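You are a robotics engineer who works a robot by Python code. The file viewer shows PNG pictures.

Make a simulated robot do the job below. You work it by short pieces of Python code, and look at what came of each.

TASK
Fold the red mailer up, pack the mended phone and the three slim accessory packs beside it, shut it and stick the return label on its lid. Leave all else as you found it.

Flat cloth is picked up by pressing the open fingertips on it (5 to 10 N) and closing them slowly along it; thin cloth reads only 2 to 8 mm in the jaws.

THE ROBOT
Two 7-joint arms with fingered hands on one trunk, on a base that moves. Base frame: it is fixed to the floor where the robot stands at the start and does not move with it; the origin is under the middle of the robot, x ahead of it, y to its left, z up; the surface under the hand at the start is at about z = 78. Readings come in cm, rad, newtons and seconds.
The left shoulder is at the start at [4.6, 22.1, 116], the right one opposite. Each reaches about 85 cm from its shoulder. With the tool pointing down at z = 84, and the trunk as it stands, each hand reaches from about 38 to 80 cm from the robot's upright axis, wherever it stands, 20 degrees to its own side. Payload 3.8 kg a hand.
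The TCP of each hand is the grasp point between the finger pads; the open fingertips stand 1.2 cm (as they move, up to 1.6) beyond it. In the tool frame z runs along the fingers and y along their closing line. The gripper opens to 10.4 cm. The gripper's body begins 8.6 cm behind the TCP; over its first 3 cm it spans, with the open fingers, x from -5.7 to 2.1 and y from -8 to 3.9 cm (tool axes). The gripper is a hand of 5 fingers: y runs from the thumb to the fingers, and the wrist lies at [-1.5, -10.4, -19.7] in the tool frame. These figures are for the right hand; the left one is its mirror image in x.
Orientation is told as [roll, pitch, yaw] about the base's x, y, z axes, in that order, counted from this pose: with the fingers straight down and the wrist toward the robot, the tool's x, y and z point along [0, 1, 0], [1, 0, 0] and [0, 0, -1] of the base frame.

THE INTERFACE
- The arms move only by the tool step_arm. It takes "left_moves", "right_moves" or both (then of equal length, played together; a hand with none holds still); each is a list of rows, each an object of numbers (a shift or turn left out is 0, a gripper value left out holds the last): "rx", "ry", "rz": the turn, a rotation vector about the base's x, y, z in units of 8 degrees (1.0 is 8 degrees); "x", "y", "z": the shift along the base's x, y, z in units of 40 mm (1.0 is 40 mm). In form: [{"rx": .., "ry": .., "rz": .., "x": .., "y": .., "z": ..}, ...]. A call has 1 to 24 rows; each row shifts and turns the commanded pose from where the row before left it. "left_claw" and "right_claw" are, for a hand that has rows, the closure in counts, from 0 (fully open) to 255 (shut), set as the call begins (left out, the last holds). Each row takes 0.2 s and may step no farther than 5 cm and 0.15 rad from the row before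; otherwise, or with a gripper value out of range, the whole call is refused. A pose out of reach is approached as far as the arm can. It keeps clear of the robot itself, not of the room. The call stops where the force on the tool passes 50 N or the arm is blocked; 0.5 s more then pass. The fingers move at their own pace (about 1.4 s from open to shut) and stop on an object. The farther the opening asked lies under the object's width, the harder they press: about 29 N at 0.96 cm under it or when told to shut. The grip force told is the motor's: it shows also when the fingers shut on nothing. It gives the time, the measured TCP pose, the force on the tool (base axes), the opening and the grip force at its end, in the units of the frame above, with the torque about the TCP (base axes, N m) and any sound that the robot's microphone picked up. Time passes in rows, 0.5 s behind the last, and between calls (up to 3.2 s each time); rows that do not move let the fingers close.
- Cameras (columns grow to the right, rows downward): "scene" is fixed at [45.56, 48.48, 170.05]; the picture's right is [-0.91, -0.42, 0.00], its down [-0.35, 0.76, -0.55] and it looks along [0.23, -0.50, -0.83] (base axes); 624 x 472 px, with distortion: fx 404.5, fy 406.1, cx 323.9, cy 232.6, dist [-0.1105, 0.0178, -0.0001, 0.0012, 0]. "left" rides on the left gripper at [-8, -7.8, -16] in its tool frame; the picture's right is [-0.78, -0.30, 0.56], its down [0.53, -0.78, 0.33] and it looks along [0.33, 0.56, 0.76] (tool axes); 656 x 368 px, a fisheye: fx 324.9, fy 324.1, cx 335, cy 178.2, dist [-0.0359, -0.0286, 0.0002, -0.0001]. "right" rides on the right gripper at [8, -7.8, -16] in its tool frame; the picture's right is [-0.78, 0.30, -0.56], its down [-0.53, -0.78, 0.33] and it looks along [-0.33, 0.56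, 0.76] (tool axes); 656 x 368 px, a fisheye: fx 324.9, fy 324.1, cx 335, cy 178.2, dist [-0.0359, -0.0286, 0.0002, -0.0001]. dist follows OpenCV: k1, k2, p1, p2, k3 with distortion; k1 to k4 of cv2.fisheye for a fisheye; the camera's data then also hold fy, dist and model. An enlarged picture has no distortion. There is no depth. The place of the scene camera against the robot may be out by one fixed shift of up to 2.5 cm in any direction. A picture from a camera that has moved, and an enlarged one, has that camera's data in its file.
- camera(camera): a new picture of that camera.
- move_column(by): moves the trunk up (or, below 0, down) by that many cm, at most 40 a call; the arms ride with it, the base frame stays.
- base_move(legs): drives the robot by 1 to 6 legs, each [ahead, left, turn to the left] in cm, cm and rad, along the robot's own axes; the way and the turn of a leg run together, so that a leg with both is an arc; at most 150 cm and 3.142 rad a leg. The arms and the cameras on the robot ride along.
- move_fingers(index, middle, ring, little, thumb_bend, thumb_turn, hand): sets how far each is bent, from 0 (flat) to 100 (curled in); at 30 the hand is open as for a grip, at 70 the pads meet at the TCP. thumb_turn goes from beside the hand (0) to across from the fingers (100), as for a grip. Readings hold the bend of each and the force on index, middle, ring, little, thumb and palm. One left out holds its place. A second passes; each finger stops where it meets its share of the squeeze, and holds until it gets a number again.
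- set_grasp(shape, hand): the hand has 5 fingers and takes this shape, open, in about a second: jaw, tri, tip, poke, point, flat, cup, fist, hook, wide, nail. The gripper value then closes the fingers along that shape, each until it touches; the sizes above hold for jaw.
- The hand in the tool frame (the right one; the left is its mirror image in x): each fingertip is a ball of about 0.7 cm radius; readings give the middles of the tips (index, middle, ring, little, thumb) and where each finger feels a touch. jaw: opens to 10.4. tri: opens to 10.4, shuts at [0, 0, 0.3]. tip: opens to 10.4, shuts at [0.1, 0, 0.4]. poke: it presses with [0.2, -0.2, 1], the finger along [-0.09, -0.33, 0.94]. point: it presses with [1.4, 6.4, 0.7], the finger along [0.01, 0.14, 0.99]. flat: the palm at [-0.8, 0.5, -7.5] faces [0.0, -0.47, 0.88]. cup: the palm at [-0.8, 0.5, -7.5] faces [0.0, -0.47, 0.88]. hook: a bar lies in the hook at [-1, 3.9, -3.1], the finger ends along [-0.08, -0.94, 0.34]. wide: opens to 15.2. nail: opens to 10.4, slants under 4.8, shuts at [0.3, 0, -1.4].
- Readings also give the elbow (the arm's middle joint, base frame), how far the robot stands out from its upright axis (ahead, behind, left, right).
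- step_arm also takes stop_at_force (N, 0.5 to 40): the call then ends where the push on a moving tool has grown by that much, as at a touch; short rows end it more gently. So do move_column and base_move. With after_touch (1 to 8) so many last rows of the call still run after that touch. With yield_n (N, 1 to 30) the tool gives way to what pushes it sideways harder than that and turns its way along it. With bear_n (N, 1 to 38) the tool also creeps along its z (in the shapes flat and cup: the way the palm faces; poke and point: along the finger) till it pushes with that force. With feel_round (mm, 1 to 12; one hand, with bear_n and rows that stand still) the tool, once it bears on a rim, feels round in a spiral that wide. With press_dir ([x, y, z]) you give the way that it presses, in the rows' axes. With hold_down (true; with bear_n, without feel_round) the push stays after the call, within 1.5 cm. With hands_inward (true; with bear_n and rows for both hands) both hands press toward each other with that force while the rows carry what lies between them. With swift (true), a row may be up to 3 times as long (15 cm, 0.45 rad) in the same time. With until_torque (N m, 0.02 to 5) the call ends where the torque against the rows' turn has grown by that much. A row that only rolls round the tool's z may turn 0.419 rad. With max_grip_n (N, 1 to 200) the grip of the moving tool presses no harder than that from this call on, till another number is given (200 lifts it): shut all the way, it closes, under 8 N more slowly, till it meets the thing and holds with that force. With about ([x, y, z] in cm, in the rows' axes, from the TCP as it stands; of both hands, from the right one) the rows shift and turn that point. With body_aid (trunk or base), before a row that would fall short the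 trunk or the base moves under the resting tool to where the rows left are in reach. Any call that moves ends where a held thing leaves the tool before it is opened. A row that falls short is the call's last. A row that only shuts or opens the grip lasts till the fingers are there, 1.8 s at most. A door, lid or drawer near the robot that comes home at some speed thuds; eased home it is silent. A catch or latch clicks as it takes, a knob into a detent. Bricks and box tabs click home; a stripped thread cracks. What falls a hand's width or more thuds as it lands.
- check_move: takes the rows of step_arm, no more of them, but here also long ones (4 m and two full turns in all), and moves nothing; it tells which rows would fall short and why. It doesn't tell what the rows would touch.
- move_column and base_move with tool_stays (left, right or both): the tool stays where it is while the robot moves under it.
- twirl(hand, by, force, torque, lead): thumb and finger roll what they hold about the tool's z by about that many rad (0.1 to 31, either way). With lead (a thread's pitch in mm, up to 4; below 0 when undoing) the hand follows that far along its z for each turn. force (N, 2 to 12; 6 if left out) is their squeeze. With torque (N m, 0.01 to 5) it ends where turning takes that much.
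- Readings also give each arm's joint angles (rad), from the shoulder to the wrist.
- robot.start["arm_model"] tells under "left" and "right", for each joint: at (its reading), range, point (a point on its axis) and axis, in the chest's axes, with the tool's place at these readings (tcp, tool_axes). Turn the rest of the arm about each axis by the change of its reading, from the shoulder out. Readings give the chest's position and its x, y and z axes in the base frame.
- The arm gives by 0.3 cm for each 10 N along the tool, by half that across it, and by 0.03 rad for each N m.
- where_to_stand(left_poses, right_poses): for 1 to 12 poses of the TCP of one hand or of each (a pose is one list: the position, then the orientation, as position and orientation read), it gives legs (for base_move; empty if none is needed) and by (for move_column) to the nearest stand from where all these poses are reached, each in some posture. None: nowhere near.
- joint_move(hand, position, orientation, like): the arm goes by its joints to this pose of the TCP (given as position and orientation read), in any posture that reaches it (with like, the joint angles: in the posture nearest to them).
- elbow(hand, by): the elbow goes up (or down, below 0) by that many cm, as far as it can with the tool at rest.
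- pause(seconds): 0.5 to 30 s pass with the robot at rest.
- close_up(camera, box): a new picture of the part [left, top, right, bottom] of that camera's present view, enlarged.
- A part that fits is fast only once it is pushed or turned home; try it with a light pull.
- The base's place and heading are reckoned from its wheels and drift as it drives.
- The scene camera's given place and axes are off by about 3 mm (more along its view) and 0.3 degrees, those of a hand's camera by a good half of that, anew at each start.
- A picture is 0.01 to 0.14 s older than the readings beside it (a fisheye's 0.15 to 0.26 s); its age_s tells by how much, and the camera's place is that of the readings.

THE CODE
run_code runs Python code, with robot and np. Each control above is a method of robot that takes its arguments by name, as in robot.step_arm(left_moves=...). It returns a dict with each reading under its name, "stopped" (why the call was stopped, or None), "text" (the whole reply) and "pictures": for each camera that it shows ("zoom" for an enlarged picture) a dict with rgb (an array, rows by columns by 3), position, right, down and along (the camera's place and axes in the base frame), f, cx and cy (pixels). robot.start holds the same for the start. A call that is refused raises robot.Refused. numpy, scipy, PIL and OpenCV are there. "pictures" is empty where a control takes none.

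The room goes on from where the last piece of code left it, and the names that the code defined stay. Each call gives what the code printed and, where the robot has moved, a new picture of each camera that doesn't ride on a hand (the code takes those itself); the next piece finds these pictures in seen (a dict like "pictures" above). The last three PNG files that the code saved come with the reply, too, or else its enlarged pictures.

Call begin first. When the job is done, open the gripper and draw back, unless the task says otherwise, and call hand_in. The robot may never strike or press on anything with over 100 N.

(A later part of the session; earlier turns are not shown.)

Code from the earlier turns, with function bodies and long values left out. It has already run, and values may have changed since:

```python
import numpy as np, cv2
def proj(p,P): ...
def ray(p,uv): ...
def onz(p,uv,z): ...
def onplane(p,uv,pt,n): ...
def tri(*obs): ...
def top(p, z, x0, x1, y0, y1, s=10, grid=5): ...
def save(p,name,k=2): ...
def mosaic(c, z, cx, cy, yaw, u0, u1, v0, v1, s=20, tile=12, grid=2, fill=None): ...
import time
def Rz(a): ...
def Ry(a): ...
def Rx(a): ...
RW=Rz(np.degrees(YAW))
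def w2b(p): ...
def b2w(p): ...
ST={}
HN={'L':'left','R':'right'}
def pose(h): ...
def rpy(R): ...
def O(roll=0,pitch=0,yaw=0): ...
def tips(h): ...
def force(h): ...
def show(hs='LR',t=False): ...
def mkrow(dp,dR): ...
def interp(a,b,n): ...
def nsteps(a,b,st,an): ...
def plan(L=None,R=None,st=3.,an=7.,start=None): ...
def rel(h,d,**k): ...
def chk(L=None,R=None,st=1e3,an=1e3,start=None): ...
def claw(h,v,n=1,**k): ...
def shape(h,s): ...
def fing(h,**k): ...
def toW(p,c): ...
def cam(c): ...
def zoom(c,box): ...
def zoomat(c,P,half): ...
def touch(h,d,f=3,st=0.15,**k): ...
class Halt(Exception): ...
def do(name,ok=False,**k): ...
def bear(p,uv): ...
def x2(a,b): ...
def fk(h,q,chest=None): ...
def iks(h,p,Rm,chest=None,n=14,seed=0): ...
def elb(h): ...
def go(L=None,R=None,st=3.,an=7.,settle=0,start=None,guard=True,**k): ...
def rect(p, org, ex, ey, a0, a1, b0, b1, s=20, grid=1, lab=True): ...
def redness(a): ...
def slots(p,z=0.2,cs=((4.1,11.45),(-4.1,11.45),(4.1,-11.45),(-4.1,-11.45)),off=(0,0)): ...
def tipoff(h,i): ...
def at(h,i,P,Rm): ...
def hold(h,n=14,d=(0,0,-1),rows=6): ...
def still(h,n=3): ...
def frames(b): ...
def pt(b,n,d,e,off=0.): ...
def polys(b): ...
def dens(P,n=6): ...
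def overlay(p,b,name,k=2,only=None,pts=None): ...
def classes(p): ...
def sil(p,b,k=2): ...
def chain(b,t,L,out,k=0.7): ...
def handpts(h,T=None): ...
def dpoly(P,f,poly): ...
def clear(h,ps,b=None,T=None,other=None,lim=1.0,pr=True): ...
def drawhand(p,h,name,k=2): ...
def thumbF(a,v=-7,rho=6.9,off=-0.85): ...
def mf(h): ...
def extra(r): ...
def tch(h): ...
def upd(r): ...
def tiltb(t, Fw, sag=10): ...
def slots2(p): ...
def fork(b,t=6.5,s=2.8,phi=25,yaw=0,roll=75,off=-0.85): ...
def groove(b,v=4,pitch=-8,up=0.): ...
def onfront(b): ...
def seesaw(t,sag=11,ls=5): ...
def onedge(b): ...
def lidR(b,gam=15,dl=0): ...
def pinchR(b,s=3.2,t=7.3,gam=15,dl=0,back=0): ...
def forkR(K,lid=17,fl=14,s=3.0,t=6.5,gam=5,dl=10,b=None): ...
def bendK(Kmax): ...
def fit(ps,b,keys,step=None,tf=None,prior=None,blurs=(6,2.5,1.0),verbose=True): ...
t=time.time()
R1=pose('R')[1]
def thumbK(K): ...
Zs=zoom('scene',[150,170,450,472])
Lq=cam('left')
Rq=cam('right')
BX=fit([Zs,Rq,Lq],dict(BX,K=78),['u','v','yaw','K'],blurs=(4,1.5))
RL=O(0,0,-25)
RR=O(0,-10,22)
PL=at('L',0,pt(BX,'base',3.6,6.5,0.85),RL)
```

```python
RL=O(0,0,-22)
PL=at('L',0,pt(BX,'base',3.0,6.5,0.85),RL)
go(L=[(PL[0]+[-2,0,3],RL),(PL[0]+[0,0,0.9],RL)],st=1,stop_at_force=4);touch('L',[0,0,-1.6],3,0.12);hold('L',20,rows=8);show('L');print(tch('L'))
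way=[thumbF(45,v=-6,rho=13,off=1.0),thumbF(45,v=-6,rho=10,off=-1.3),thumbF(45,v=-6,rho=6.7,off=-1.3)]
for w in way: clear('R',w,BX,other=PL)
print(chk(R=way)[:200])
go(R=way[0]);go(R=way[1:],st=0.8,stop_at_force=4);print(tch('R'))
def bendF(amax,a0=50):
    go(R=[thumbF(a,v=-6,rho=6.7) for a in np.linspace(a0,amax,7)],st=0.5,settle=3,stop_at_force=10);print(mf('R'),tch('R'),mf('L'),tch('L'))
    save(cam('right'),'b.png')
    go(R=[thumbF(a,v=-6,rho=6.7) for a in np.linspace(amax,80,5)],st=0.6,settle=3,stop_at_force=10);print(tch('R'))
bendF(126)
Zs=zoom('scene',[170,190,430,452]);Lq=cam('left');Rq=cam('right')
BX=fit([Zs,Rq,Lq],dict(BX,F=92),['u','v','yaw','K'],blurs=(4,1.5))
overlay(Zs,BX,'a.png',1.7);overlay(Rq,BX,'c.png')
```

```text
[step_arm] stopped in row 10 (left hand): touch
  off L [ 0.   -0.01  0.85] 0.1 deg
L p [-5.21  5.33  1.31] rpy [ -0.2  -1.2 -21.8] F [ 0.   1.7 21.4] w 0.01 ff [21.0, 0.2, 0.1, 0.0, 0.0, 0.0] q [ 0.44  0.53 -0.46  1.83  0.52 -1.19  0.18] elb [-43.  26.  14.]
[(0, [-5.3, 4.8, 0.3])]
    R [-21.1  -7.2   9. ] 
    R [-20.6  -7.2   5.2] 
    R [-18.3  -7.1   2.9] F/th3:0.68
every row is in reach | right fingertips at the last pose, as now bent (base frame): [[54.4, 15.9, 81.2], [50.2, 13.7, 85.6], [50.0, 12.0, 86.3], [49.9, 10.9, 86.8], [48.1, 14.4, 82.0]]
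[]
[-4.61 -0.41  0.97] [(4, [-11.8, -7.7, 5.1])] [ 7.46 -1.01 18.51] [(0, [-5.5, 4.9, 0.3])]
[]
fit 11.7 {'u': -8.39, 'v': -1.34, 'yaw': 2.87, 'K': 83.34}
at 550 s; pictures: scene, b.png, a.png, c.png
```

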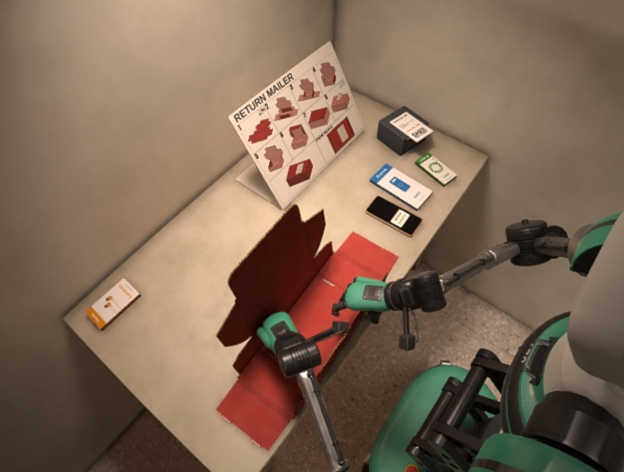

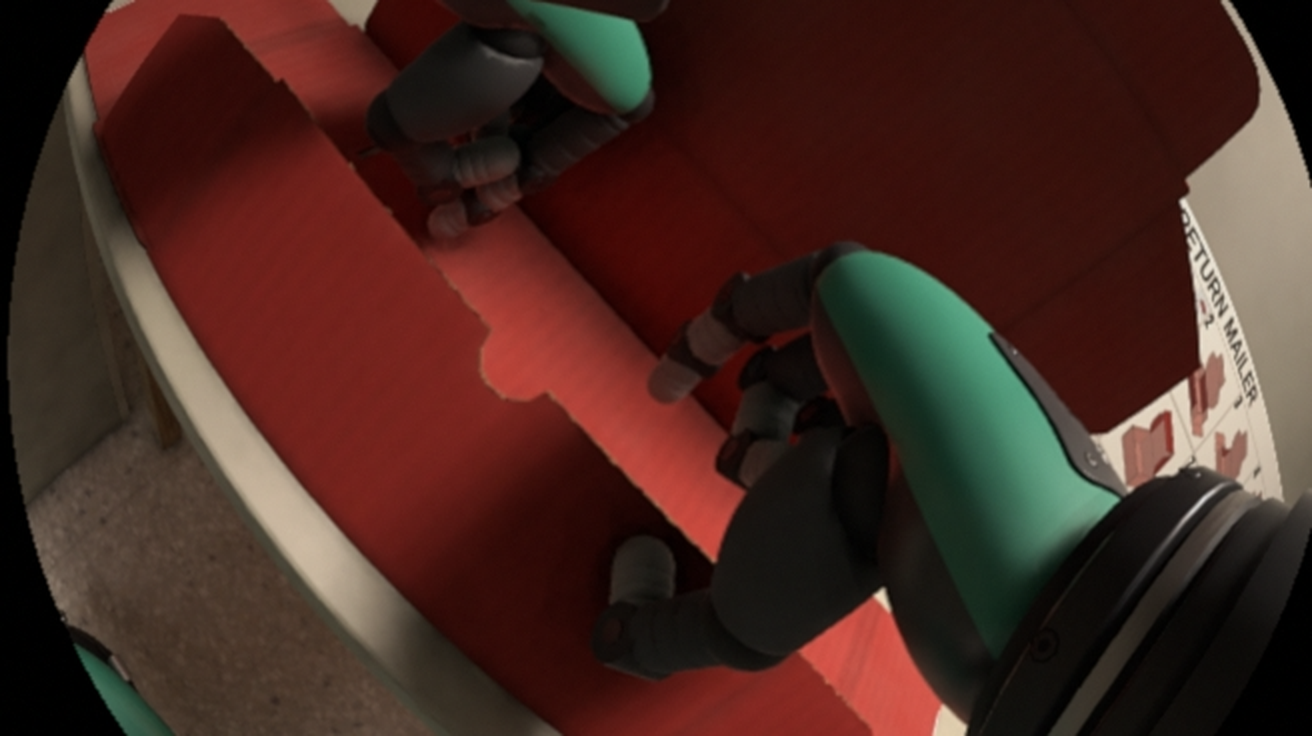

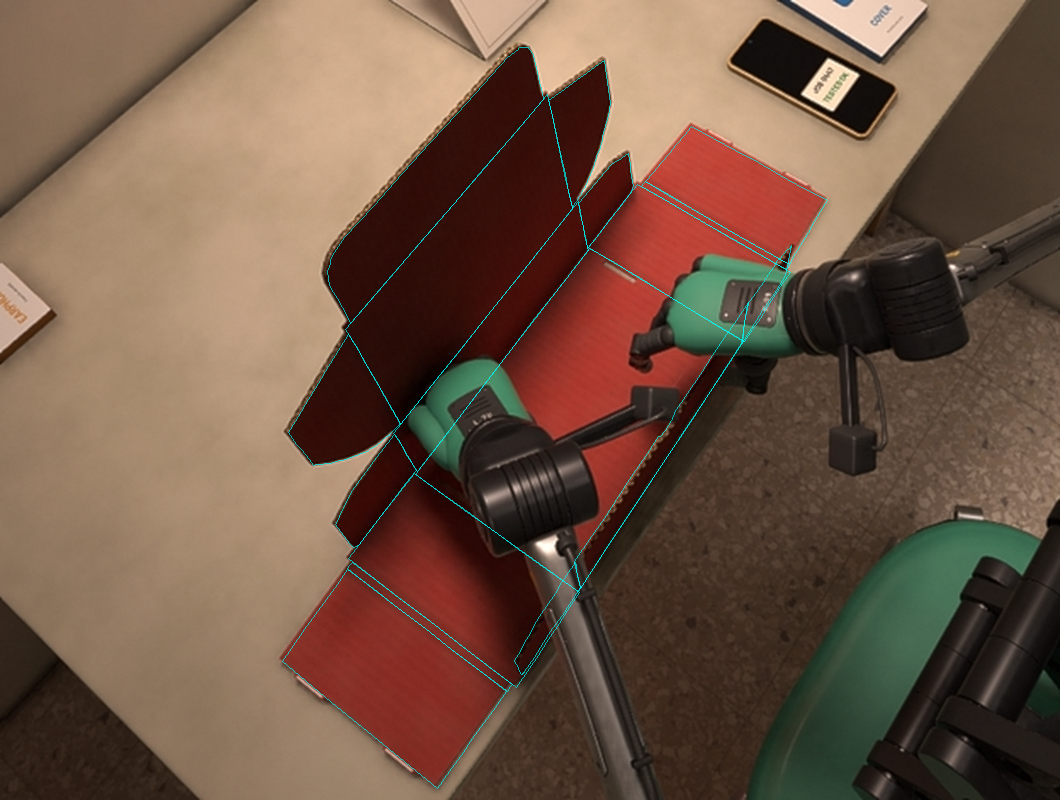

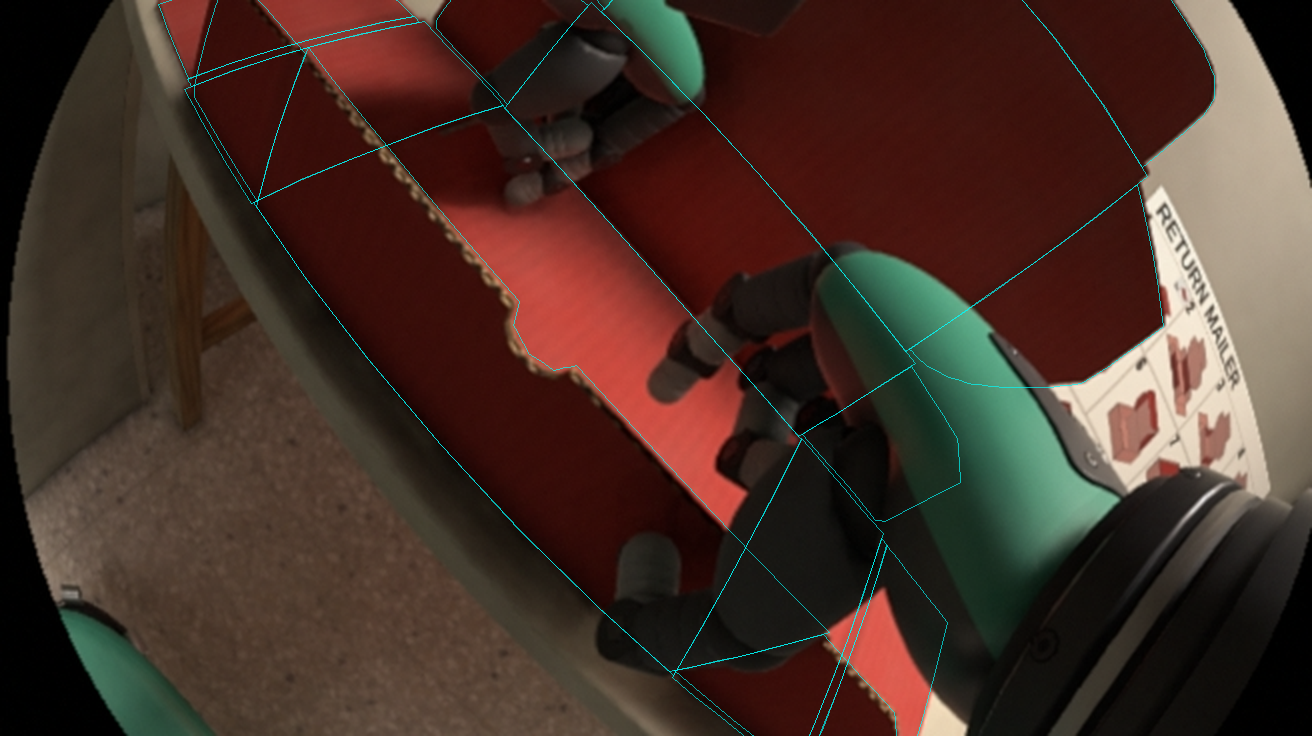

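```python
clear('L',pose('L'),dict(BX,F=132))
go(R=[thumbF(a,v=-6,rho=6.7) for a in np.linspace(90,132,6)],st=0.5,settle=3,stop_at_force=10);print(mf('R'),tch('R'),mf('L'),tch('L'))
go(R=[thumbF(a,v=-6,rho=6.7) for a in np.linspace(130,85,5)],st=0.6,settle=3,stop_at_force=10);print(tch('R'))
Rq=cam('right');overlay(Rq,dict(BX,F=97),'b.png')
def idxF(a): return at('R',0,pt(dict(BX,F=a),'F',6.3,-4.6,0.85),RR)
print(idxF(89)[0],pose('R')[0])
go(R=[idxF(105),idxF(88)],st=0.4,settle=3,stop_at_force=6);print(tch('R'),mf('R'))
go(R=idxF(100),st=0.4);rel('R',[0,0,6])
BX['F']=90
Zs=zoom('scene',[170,190,430,452]);Rq=cam('right')
overlay(Zs,BX,'a.png',1.7);overlay(Rq,BX,'c.png')
```

```text
L [-5.   5.4  1.1] lid/palm:0.01 base/idx3:0.16 K/ring1:0.22 K/lit1:0.25 K/mid1:0.26 K/ring2:0.29 K/lit2:0.32 K/mid2:0.33 lid/ring1:0.41
[-4.25 -0.5   1.17] [(4, [-11.6, -7.5, 5.1])] [ 7.58 -1.11 19.31] [(0, [-5.7, 5.1, 0.3])]
[]
[-18.12  -8.     6.23] [-14.26  -7.     5.6 ]
[] [ 0.07 -0.25  0.09]
at 563 s; pictures: scene, b.png, a.png, c.png
```

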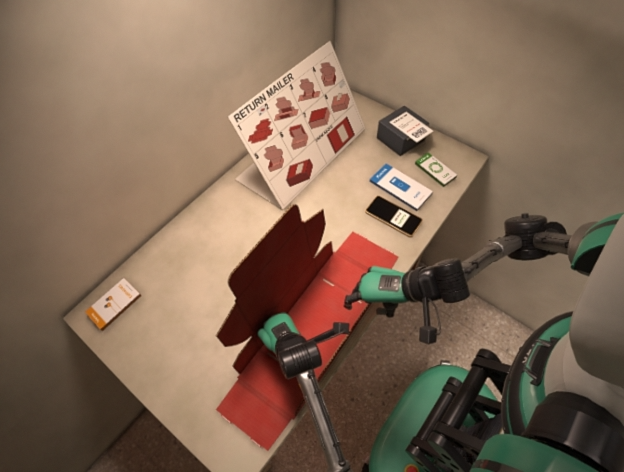

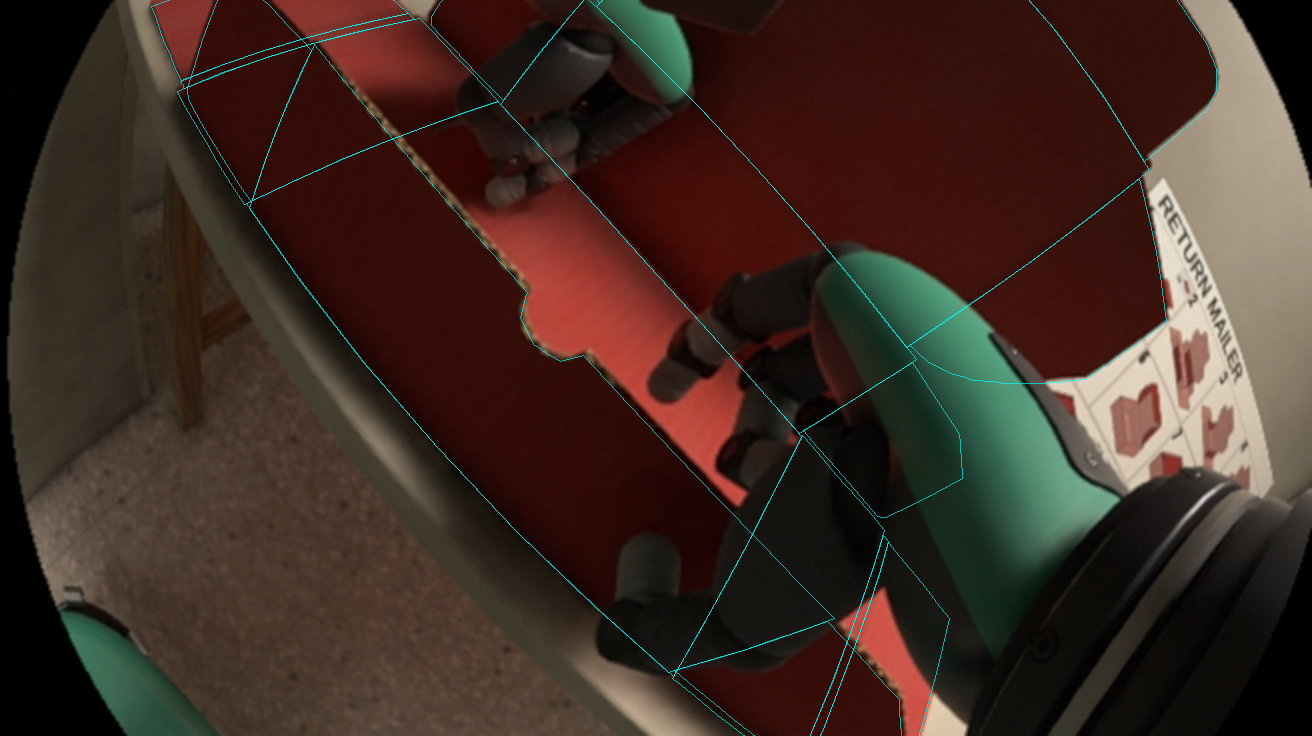

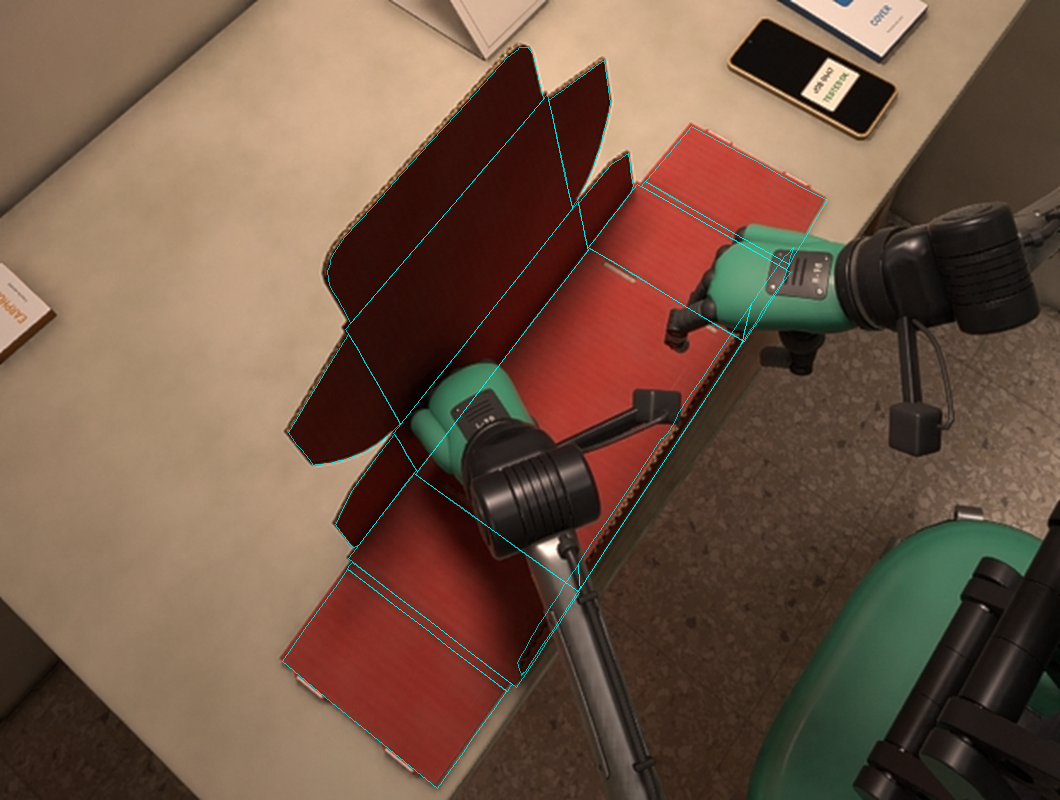

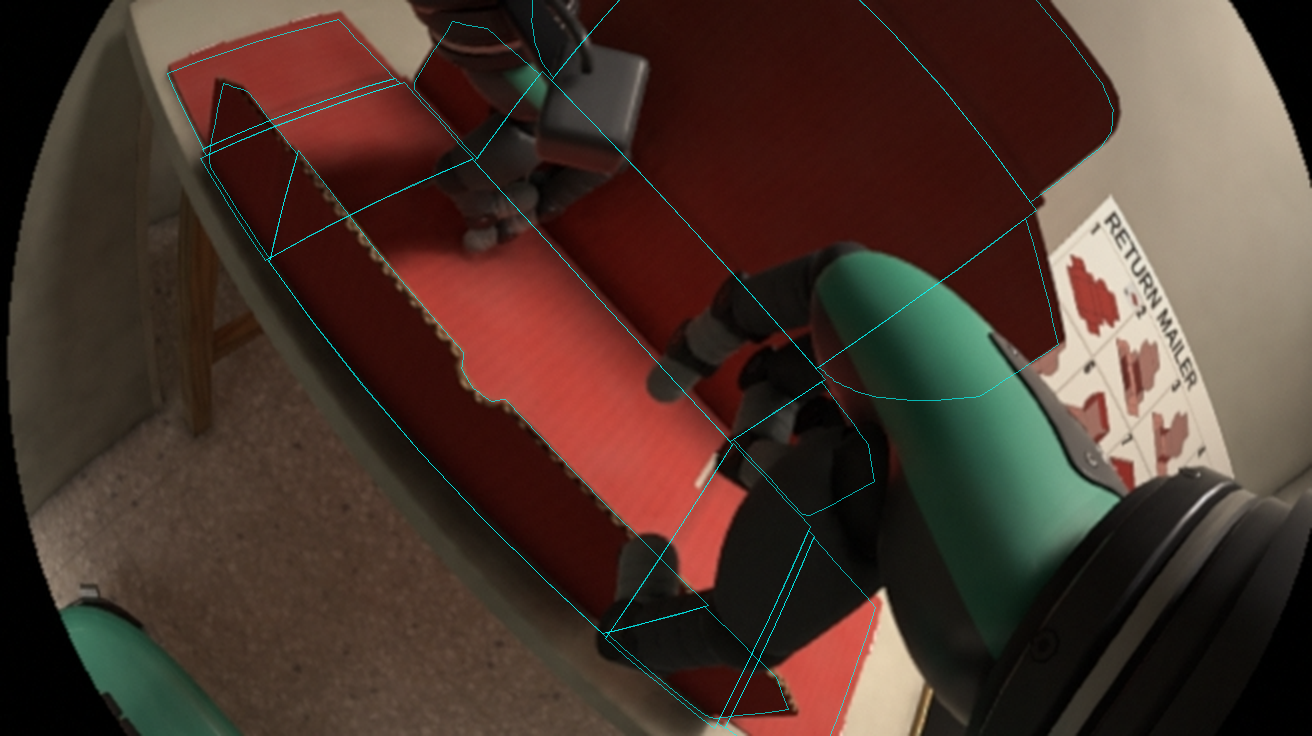

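```python
go(R=([-16,-26,16],O(20,0,10)))
shape('R','poke');fing('R',index=28);still('R',4);print(ST['right_fingertips'],ST['right_bend'])
rel('L',[-0.5,0,2]);RL=O(0,0,-8)
PL=at('L',0,pt(BX,'base',0.5,5.5,0.85),RL);clear('L',PL,BX,lim=2)
go(L=(PL[0]+[0,0,0.9],RL),st=1,stop_at_force=4);touch('L',[0,0,-1.6],3,0.12);hold('L',12,rows=6)
def score(h,Rm,path,skip=('idx3',),other=None,fi=0,T=None,cap=2.5):
    m=cap;wk=None
    for b,P,n in path:
        tp=np.array((T or ST[HN[h]+'_fingertips'])[fi]);o=clear(h,(P-Rm@tp,Rm),b,T=T,other=other,lim=cap,pr=False)
        for k,v in o.items():
            if k[0] in n and k[1] in skip: continue
            if v<m: m,wk=v,k
    return m,wk
def earpath(e,angs,s=5.8,z=3.8,b=None):
    out=[]
    for a in angs:
        bb=dict(b or BX,**{e:a});out.append((bb,pt(bb,e,s,z,-0.85),(e,)))
    return out
import itertools
for e,b in (('eKR',dict(BX,K=88)),('eFR',dict(BX,K=90,eKR=95))):
    res=[]
    for ro,pi,ya in itertools.product((25,40,55),(-15,0,15),(-15,10,35)):
        res.append((score('R',O(ro,pi,ya),earpath(e,(-8,30,90,130),b=b),skip=('idx3','idx2'),other=PL),ro,pi,ya))
    res.sort(key=lambda x:-x[0][0]);print(e,*res[:7],sep='\n')
```

```text
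[[0.51, 3.98, 0.71], [-0.89, -0.4, -4.73], [-2.56, -0.69, -5.46], [-3.71, -0.94, -6.05], [0.91, -0.24, -4.0]] [41.0, 93.0, 95.0, 96.0, 100.0, 97.0]
  off L [-0.31  0.17 -1.13] 0.7 deg
    L [-8.7  4.4  1.3] base/idx3:0.02 table/idx3:0.32 base/idx2:1.4 table/idx2:1.7
[step_arm] stopped in row 11 (left hand): touch
  off L [-0.07  0.18  0.63] 0.2 deg
eKR
((1.56, ('eKR', 'mid1')), 55, 15, 10)
((1.3, ('eKR', 'idx1')), 55, -15, 35)
((1.3, ('eKR', 'idx1')), 55, 15, -15)
((1.29, ('eKR', 'idx1')), 40, -15, 35)
((1.25, ('eKR', 'mid1')), 40, 0, 10)
((1.16, ('eKR', 'mid1')), 25, -15, 35)
((1.12, ('eKR', 'mid1')), 40, 15, -15)
eFR
((0.97, ('eKR', 'idx1')), 55, -15, 35)
((0.84, ('eFR', 'idx1')), 40, -15, 35)
((0.75, ('F', 'th2')), 40, 0, 35)
((0.7, ('F', 'th2')), 25, 15, 35)
((0.62, ('eKR', 'idx1')), 40, 15, 35)
((0.45, ('F', 'th2')), 25, -15, 35)
((0.37, ('F', 'th2')), 25, 15, 10)
at 576 s; pictures: scene
```

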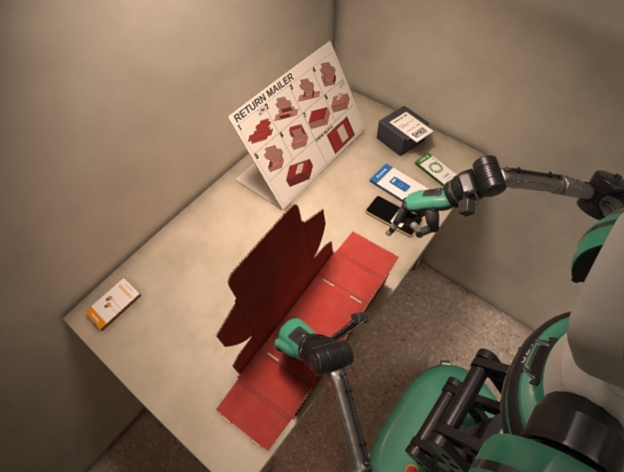

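```python
still('R',4);print(ST['right_fingertips'],ST['right_bend'])
def earway(h,e,spec,s=5.8,z=3.8,b=None,chkc=True):
    way=[]
    for a,Rm in spec:
        bb=dict(b or BX,**{e:a});w=at(h,0,pt(bb,e,s,z,-0.85),Rm);way.append(w)
        if chkc: print(a,end='');clear(h,w,dict(bb,**{e:max(a,0)}),other=pose('L' if h=='R' else 'R'),lim=1.2)
    return way
Rk=O(48,8,10)
wk=earway('R','eKR',[(a,Rk) for a in (-14,0,20,40,60,80,100,115,130)],b=dict(BX,K=88))
print(chk(R=[(wk[0][0]+[0,-6,2],Rk)]+wk)[:200])
wf=earway('R','eFR',[(a,O(10,-15,20+0.4*max(a,0))) for a in (-14,0,20,40,60,80,100,115,130)],b=dict(BX,K=90,eKR=95))
print(chk(R=[(wf[0][0]+[0,-6,2],wf[0][1])]+wf)[:200])
```

```text
[[0.57, 4.53, 0.56], [-0.89, -0.4, -4.73], [-2.56, -0.69, -5.46], [-3.71, -0.94, -6.05], [0.91, -0.24, -4.0]] [37.0, 93.0, 95.0, 96.0, 100.0, 96.0]
-14    R [ -1.7 -19.6   4.4] 
0    R [ -3.  -20.    4.5] eKR/idx3:0.02 eKR/idx2:0.82
20    R [ -5.1 -20.1   4.5] eKR/idx3:0.02 eKR/idx2:1.17
40    R [ -7.  -19.4   4.6] eKR/idx3:0.02
60    R [ -8.6 -18.2   4.6] eKR/idx3:0.02
80    R [ -9.6 -16.4   4.7] eKR/idx3:0.02
100    R [-10.  -14.4   4.7] eKR/idx3:0.02 eKR/idx2:0.99
115    R [ -9.9 -12.9   4.7] eKR/idx3:0.02 eKR/idx2:0.69
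130    R [ -9.3 -11.5   4.7] eKR/idx3:0.02 eKR/idx2:0.33
every row is in reach | right fingertips at the last pose, as now bent (base frame): [[63.6, 9.2, 82.0], [58.9, 4.4, 85.1], [58.5, 2.8, 84.5], [58.2, 1.6, 84.0], [59.3, 6.2, 85.9]]
-14    R [-21.5 -21.2   3.2] eFR/idx2:1.15
0    R [-20.1 -21.5   3.2] eFR/idx2:-0.23 eFR/idx3:-0.18 eFR/idx1:1.13
20    R [-17.8 -21.9   3.2] eFR/idx2:-0.17 eFR/idx3:-0.12
40    R [-15.5 -21.5   3.2] eFR/idx2:-0.11 eFR/idx3:-0.06
60    R [-13.6 -20.5   3.2] eFR/idx2:-0.04 eFR/idx3:0.01
80    R [-12.2 -19.    3.2] eFR/idx3:0.02 eFR/idx2:0.02
100    R [-11.4 -17.3   3.2] eFR/idx3:0.02 eFR/idx2:0.09
115    R [-11.3 -15.9   3.2] eFR/idx3:0.02 eFR/idx2:0.13
130    R [-11.5 -14.7   3.2] eFR/idx3:0.02 eFR/idx2:0.17 eKR/ring1:0.93 eKR/ring2:1
every row is in reach | right fingertips at the last pose, as now bent (base frame): [[58.0, 10.1, 81.7], [57.0, 3.7, 85.3], [58.3, 2.5, 85.7], [59.2, 1.6, 86.0], [55.5, 4.9, 85.0]]
at 578 s; pictures: scene
```

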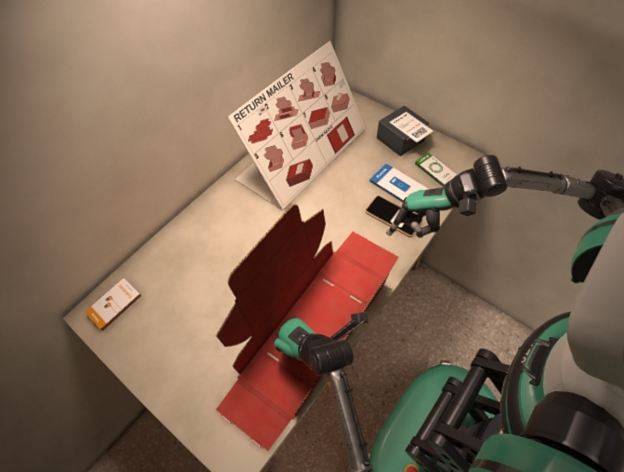

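```python
b88=dict(BX,K=88)
w0=earway('R','eKR',[(-20,Rk)],b=b88)[0]
go(R=[(w0[0]+[0,-6,4],Rk),(w0[0]+[0,-3,0],Rk)],stop_at_force=None) if False else None
go(R=[(w0[0]+[0,-6,4],Rk)]);go(R=[(w0[0]+[0,-3,0],Rk),w0],st=0.8,stop_at_force=4);print(tch('R'))
go(R=wk[1:4],st=0.5,settle=3,stop_at_force=6);print(mf('R'),tch('R'))
go(R=wk[4:],st=0.5,settle=3,stop_at_force=6);print(mf('R'),tch('R'))
save(cam('right'),'b.png')
go(R=wk[-2:3:-1],st=0.6,settle=2,stop_at_force=6);print(tch('R'))
Zs=zoom('scene',[200,190,420,410]);Lq=cam('left');Rq=cam('right')
BX=fit([Zs,Rq],dict(BX,K=90,eKR=95),['u','v','yaw','K'],blurs=(4,1.5))
overlay(Zs,BX,'a.png',1.7);overlay(Rq,BX,'c.png')
```

```text
-20    R [ -1.1 -19.3   4.4] eKR/mid2:1.07
[]
[ 1.27 -0.67 -0.22] [(0, [-1.5, -17.7, 3.6])]
[step_arm] stopped in row 8 (right hand): touch
  off R [ 0.44 -6.58 -0.  ] 0.8 deg
Traceback (most recent call last):
  File "code63", line 7, in <module>
    go(R=wk[4:],st=0.5,settle=3,stop_at_force=6);print(mf('R'),tch('R'))
                                                       ~~^^^^^
  File "code24", line 5, in mf
    def mf(h): return (np.array(ST[HN[h]+'_mean force'])@RW).round(2)
                                ~~^^^^^^^^^^^^^^^^^^^^^
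KeyError: 'right_mean force'
at 591 s; pictures: scene
```

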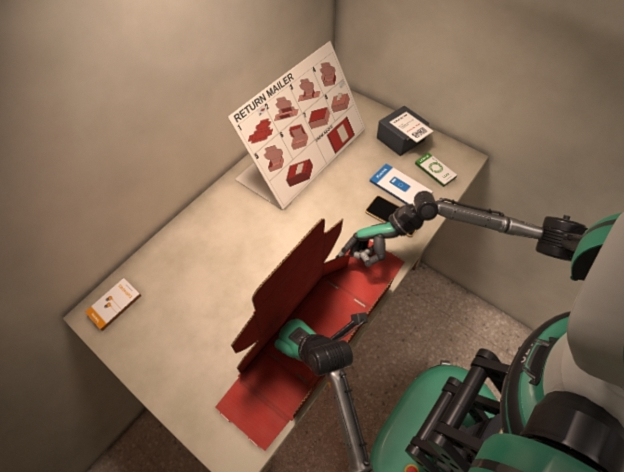

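```python
def mf(h): return (np.array(ST.get(HN[h]+'_mean force',ST[HN[h]+'_ft_force']))@RW).round(2)
still('R');show(t=True);print(mf('R'),tch('R'),tch('L'))
Zs=zoom('scene',[200,190,420,410]);Lq=cam('left');Rq=cam('right')
BX=fit([Zs,Rq],dict(BX,K=96,eKR=50),['u','v','yaw','K'],blurs=(4,1.5))
overlay(Lq,BX,'a.png');overlay(Rq,BX,'c.png');save(zoomat('scene',[-4,-17,3],10),'b.png',1.7)
```

```text
L p [-8.65  4.31  0.84] rpy [-0.1 -0.2 -8.1] F [-2.3  1.8 12.2] w 0.01 ff [12.4, 0.0, 0.0, 0.0, 0.0, 0.0] q [ 0.34  0.48 -0.48  1.98  0.25 -1.32  0.49] elb [-45.  25.  12.]
  bend [75.0, 93.0, 95.0, 96.0, 100.0, 100.0] tips [[-9.69, 3.97, 1.12], [-8.94, 5.27, 5.56], [-9.02, 6.91, 6.43], [-9.07, 8.05, 6.93], [-9.04, 3.76, 4.91]]
R p [ -8.79 -18.17   4.64] rpy [47.7  7.8  9.8] F [ 2.8 -3.3 -0.9] w 6.17 ff [4.2, 0.1, 0.0, 0.1, 0.1, 0.1] q [ 0.39  0.65 -0.44  1.78  1.23 -0.96  0.52] elb [-45. -48.  16.]
  bend [27.0, 93.0, 95.0, 96.0, 100.0, 96.0] tips [[-2.74, -16.46, 4.33], [-8.14, -22.22, 7.19], [-8.24, -23.93, 6.5], [-8.34, -25.17, 6.08], [-8.17, -20.45, 8.01]]
[ 2.77 -2.53 -0.11] [(0, [-3.3, -16.3, 4.2])] [(0, [-9.7, 3.8, 0.3])]
fit 30.1 {'u': -9.17, 'v': -1.33, 'yaw': 0.0, 'K': 93.56}
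at 592 s; pictures: scene, a.png, c.png, b.png
```

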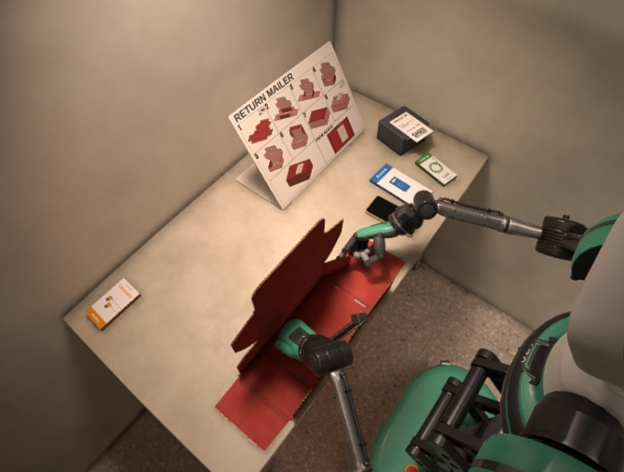

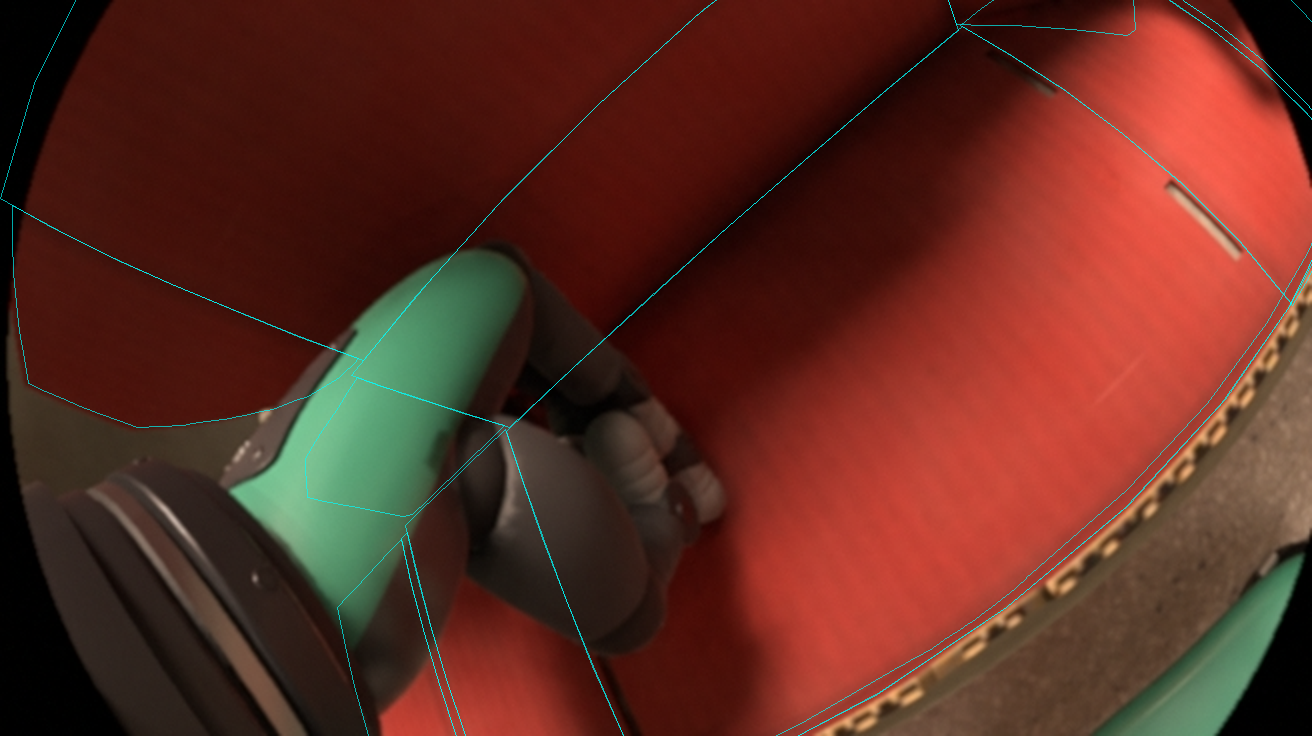

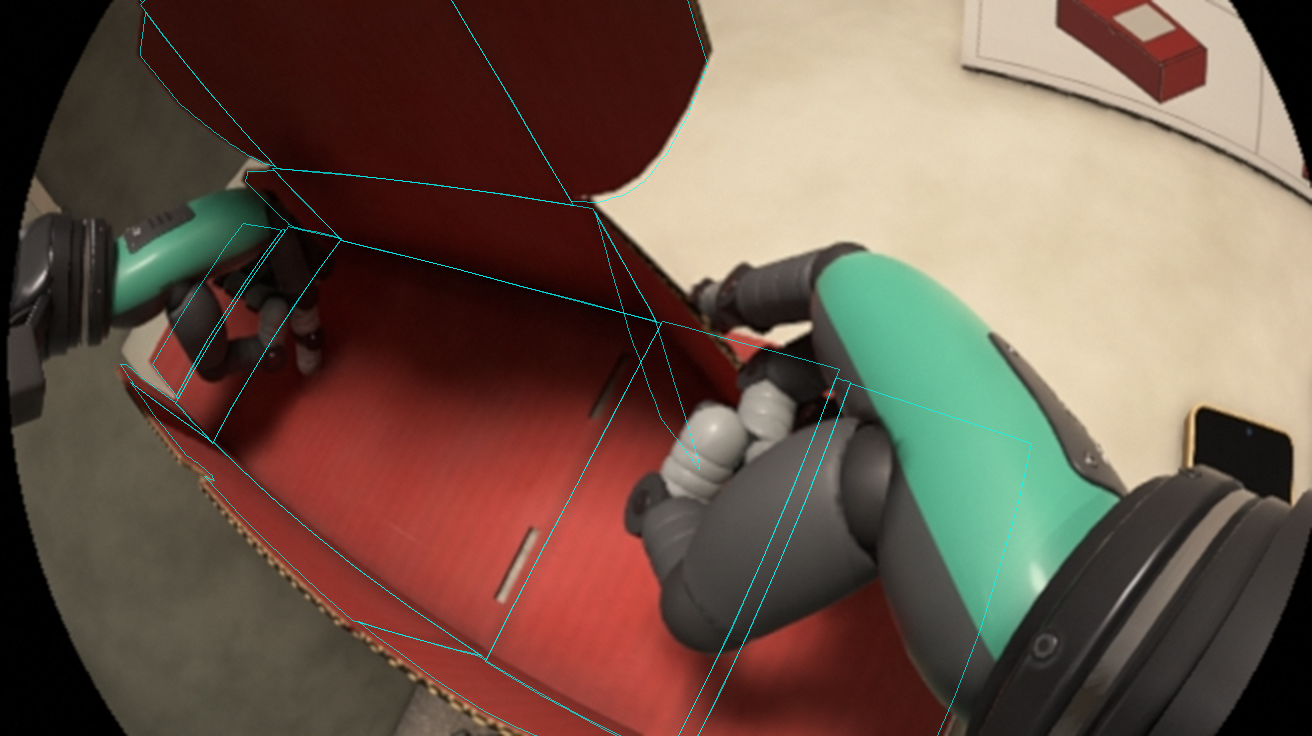

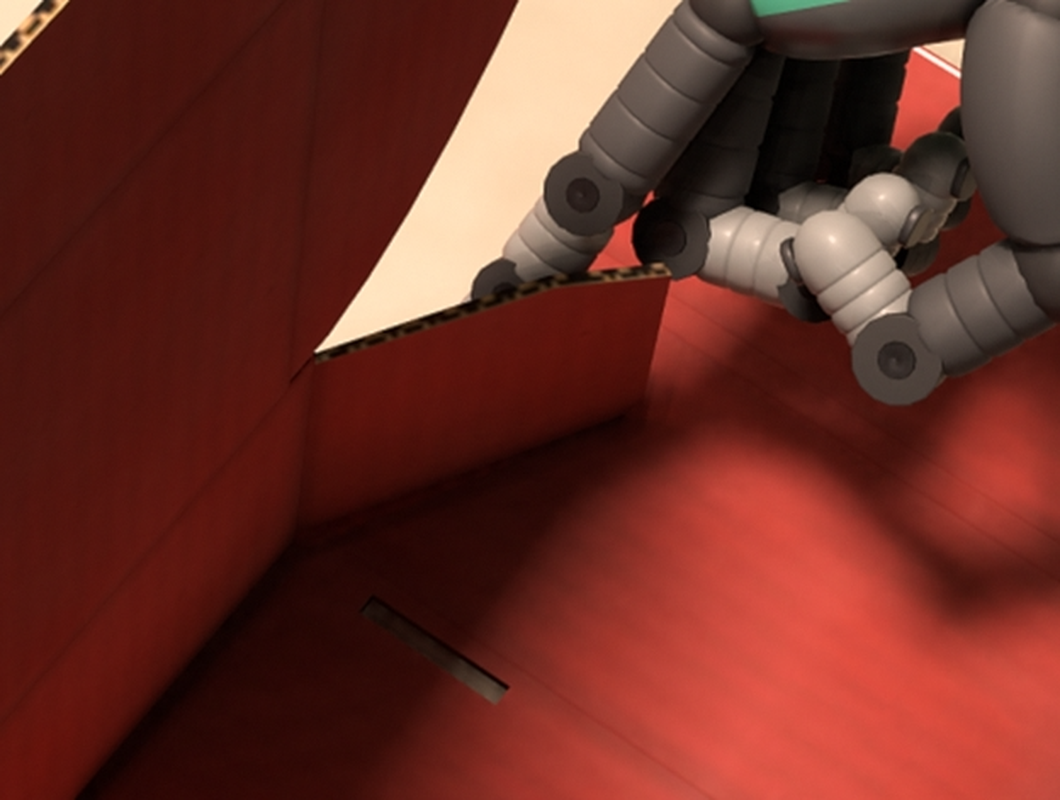

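```python
rel('R',[1.8,-0.8,0],st=0.4,settle=2);print(tch('R'),ST['right_fingertips'][0])
Zs=zoom('scene',[200,190,420,410]);Lq=cam('left');Rq=cam('right')
BX=fit([Zs,Rq],dict(BX,K=94,eKR=20),['u','v','yaw','K','eKR'],blurs=(4,1.5),prior={'eKR':0.05})
Rk=O(48,0,10)
wk=earway('R','eKR',[(a,Rk) for a in (5,20,40,60,80,100,115,130)],s=5.9,z=3.6,b=dict(BX,K=92))
overlay(Zs,BX,'a.png',1.7);overlay(Rq,BX,'c.png')
```

```text
[] [0.97, 6.06, 0.2]
fit 28.9 {'u': -9.15, 'v': -1.28, 'yaw': -0.27, 'K': 93.63, 'eKR': 10.67}
5    R [ -7.1 -20.9   3.1] eKR/idx3:0.02 eKR/idx2:0.61
20    R [ -8.6 -20.8   3.1] eKR/idx3:0.02 eKR/idx2:0.93
40    R [-10.5 -20.    3. ] eKR/idx3:0.02
60    R [-12.1 -18.6   2.9] eKR/idx3:0.02
80    R [-13.  -16.8   2.9] eKR/idx3:0.02 eFR/th1:0.16 eFR/th2:0.35
100    R [-13.3 -14.7   2.9] eFR/th1:-0.85 eFR/th2:-0.45 eKR/idx3:0.02
115    R [-13.1 -13.2   2.9] eFR/th1:-0.86 eFR/th2:-0.41 eKR/idx3:0.02 eKR/idx2:0.97
130    R [-12.4 -11.8   2.9] eFR/th1:-0.3 eKR/idx3:0.02 eFR/th2:0.15 eKR/idx2:0.67 F/th1:1.04
at 594 s; pictures: scene, a.png, c.png
```

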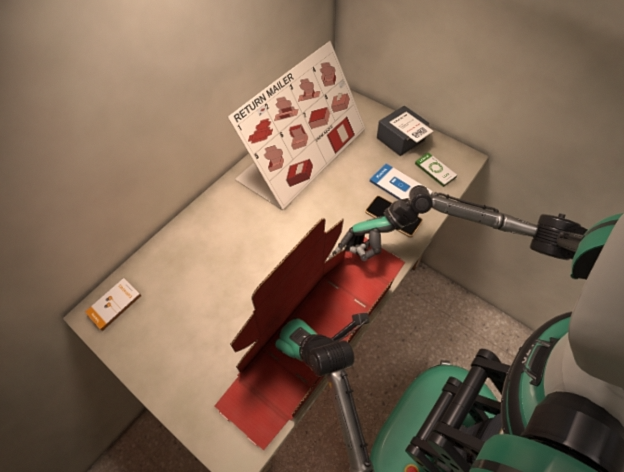

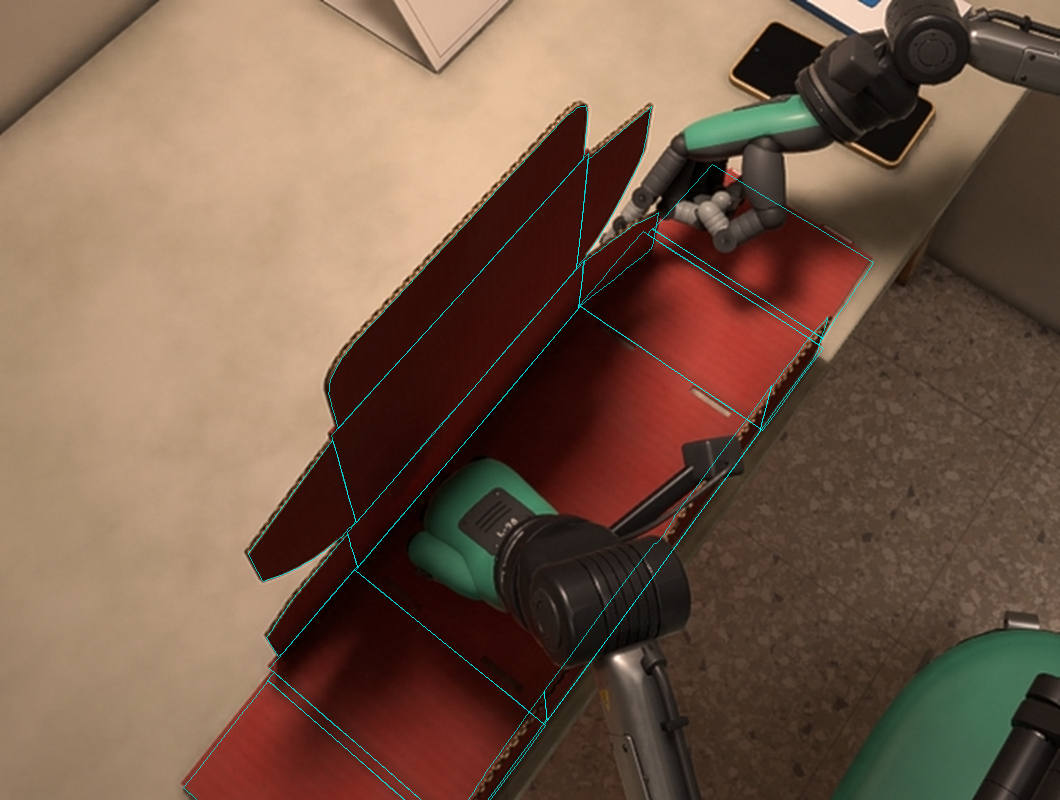

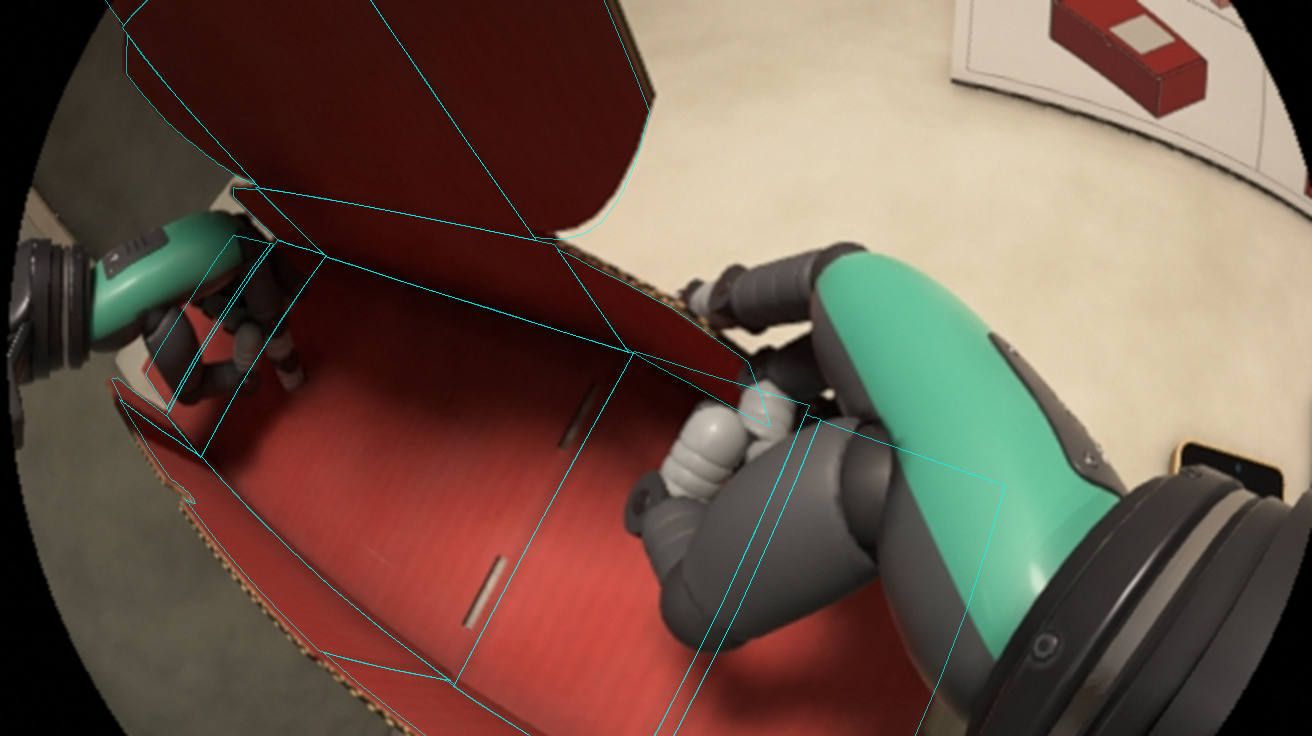

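```python
def Rk(a): k=np.clip(a/100,0,1);return O(48-18*k,0,10+32*k)
bk=dict(BX,K=92)
wk=earway('R','eKR',[(a,Rk(a)) for a in (5,20,40,60,80,100,115,130)],s=5.9,z=3.6,b=bk)
go(R=wk[:4],st=0.5,an=3,settle=3,stop_at_force=6);print(mf('R'),tch('R'))
if not ST['stopped']:
    go(R=wk[4:],st=0.5,an=3,settle=3,stop_at_force=6);print(mf('R'),tch('R'))
Zs=zoom('scene',[200,190,420,410]);Rq=cam('right')
BX=fit([Zs,Rq],dict(BX,K=93,eKR=130),['u','v','yaw','K'],blurs=(4,1.5))
overlay(Zs,BX,'a.png',1.7);overlay(Rq,BX,'c.png')
```

```text
5    R [ -7.  -21.1   3.1] eKR/idx3:0.02 eKR/idx2:0.64
20    R [ -8.4 -21.5   3.1] eKR/idx3:0.02 eKR/idx2:1
40    R [ -9.9 -21.3   3.1] eKR/idx3:0.02
60    R [-11.1 -20.5   3.1] eKR/idx3:0.02 eKR/idx2:1.17
80    R [-11.6 -19.2   3.1] eKR/idx3:0.02 eKR/idx2:0.85
100    R [-11.4 -17.7   3.2] eKR/idx3:0.02 eKR/idx2:0.37
115    R [-11.1 -16.1   3.2] eKR/idx3:0.02 eKR/idx2:0.11 eKR/idx1:0.96
130    R [-10.5 -14.7   3.2] eKR/idx2:-0.17 eKR/idx3:-0.12 eKR/idx1:0.36
[ 0.62 -0.55  0.28] [(0, [-6.6, -16.4, 3.8])]
[-0.57 -0.83  0.24] [(0, [-6.8, -9.3, 3.4])]
fit 17.4 {'u': -9.27, 'v': -1.22, 'yaw': -0.79, 'K': 90.5}
at 603 s; pictures: scene, a.png, c.png
```

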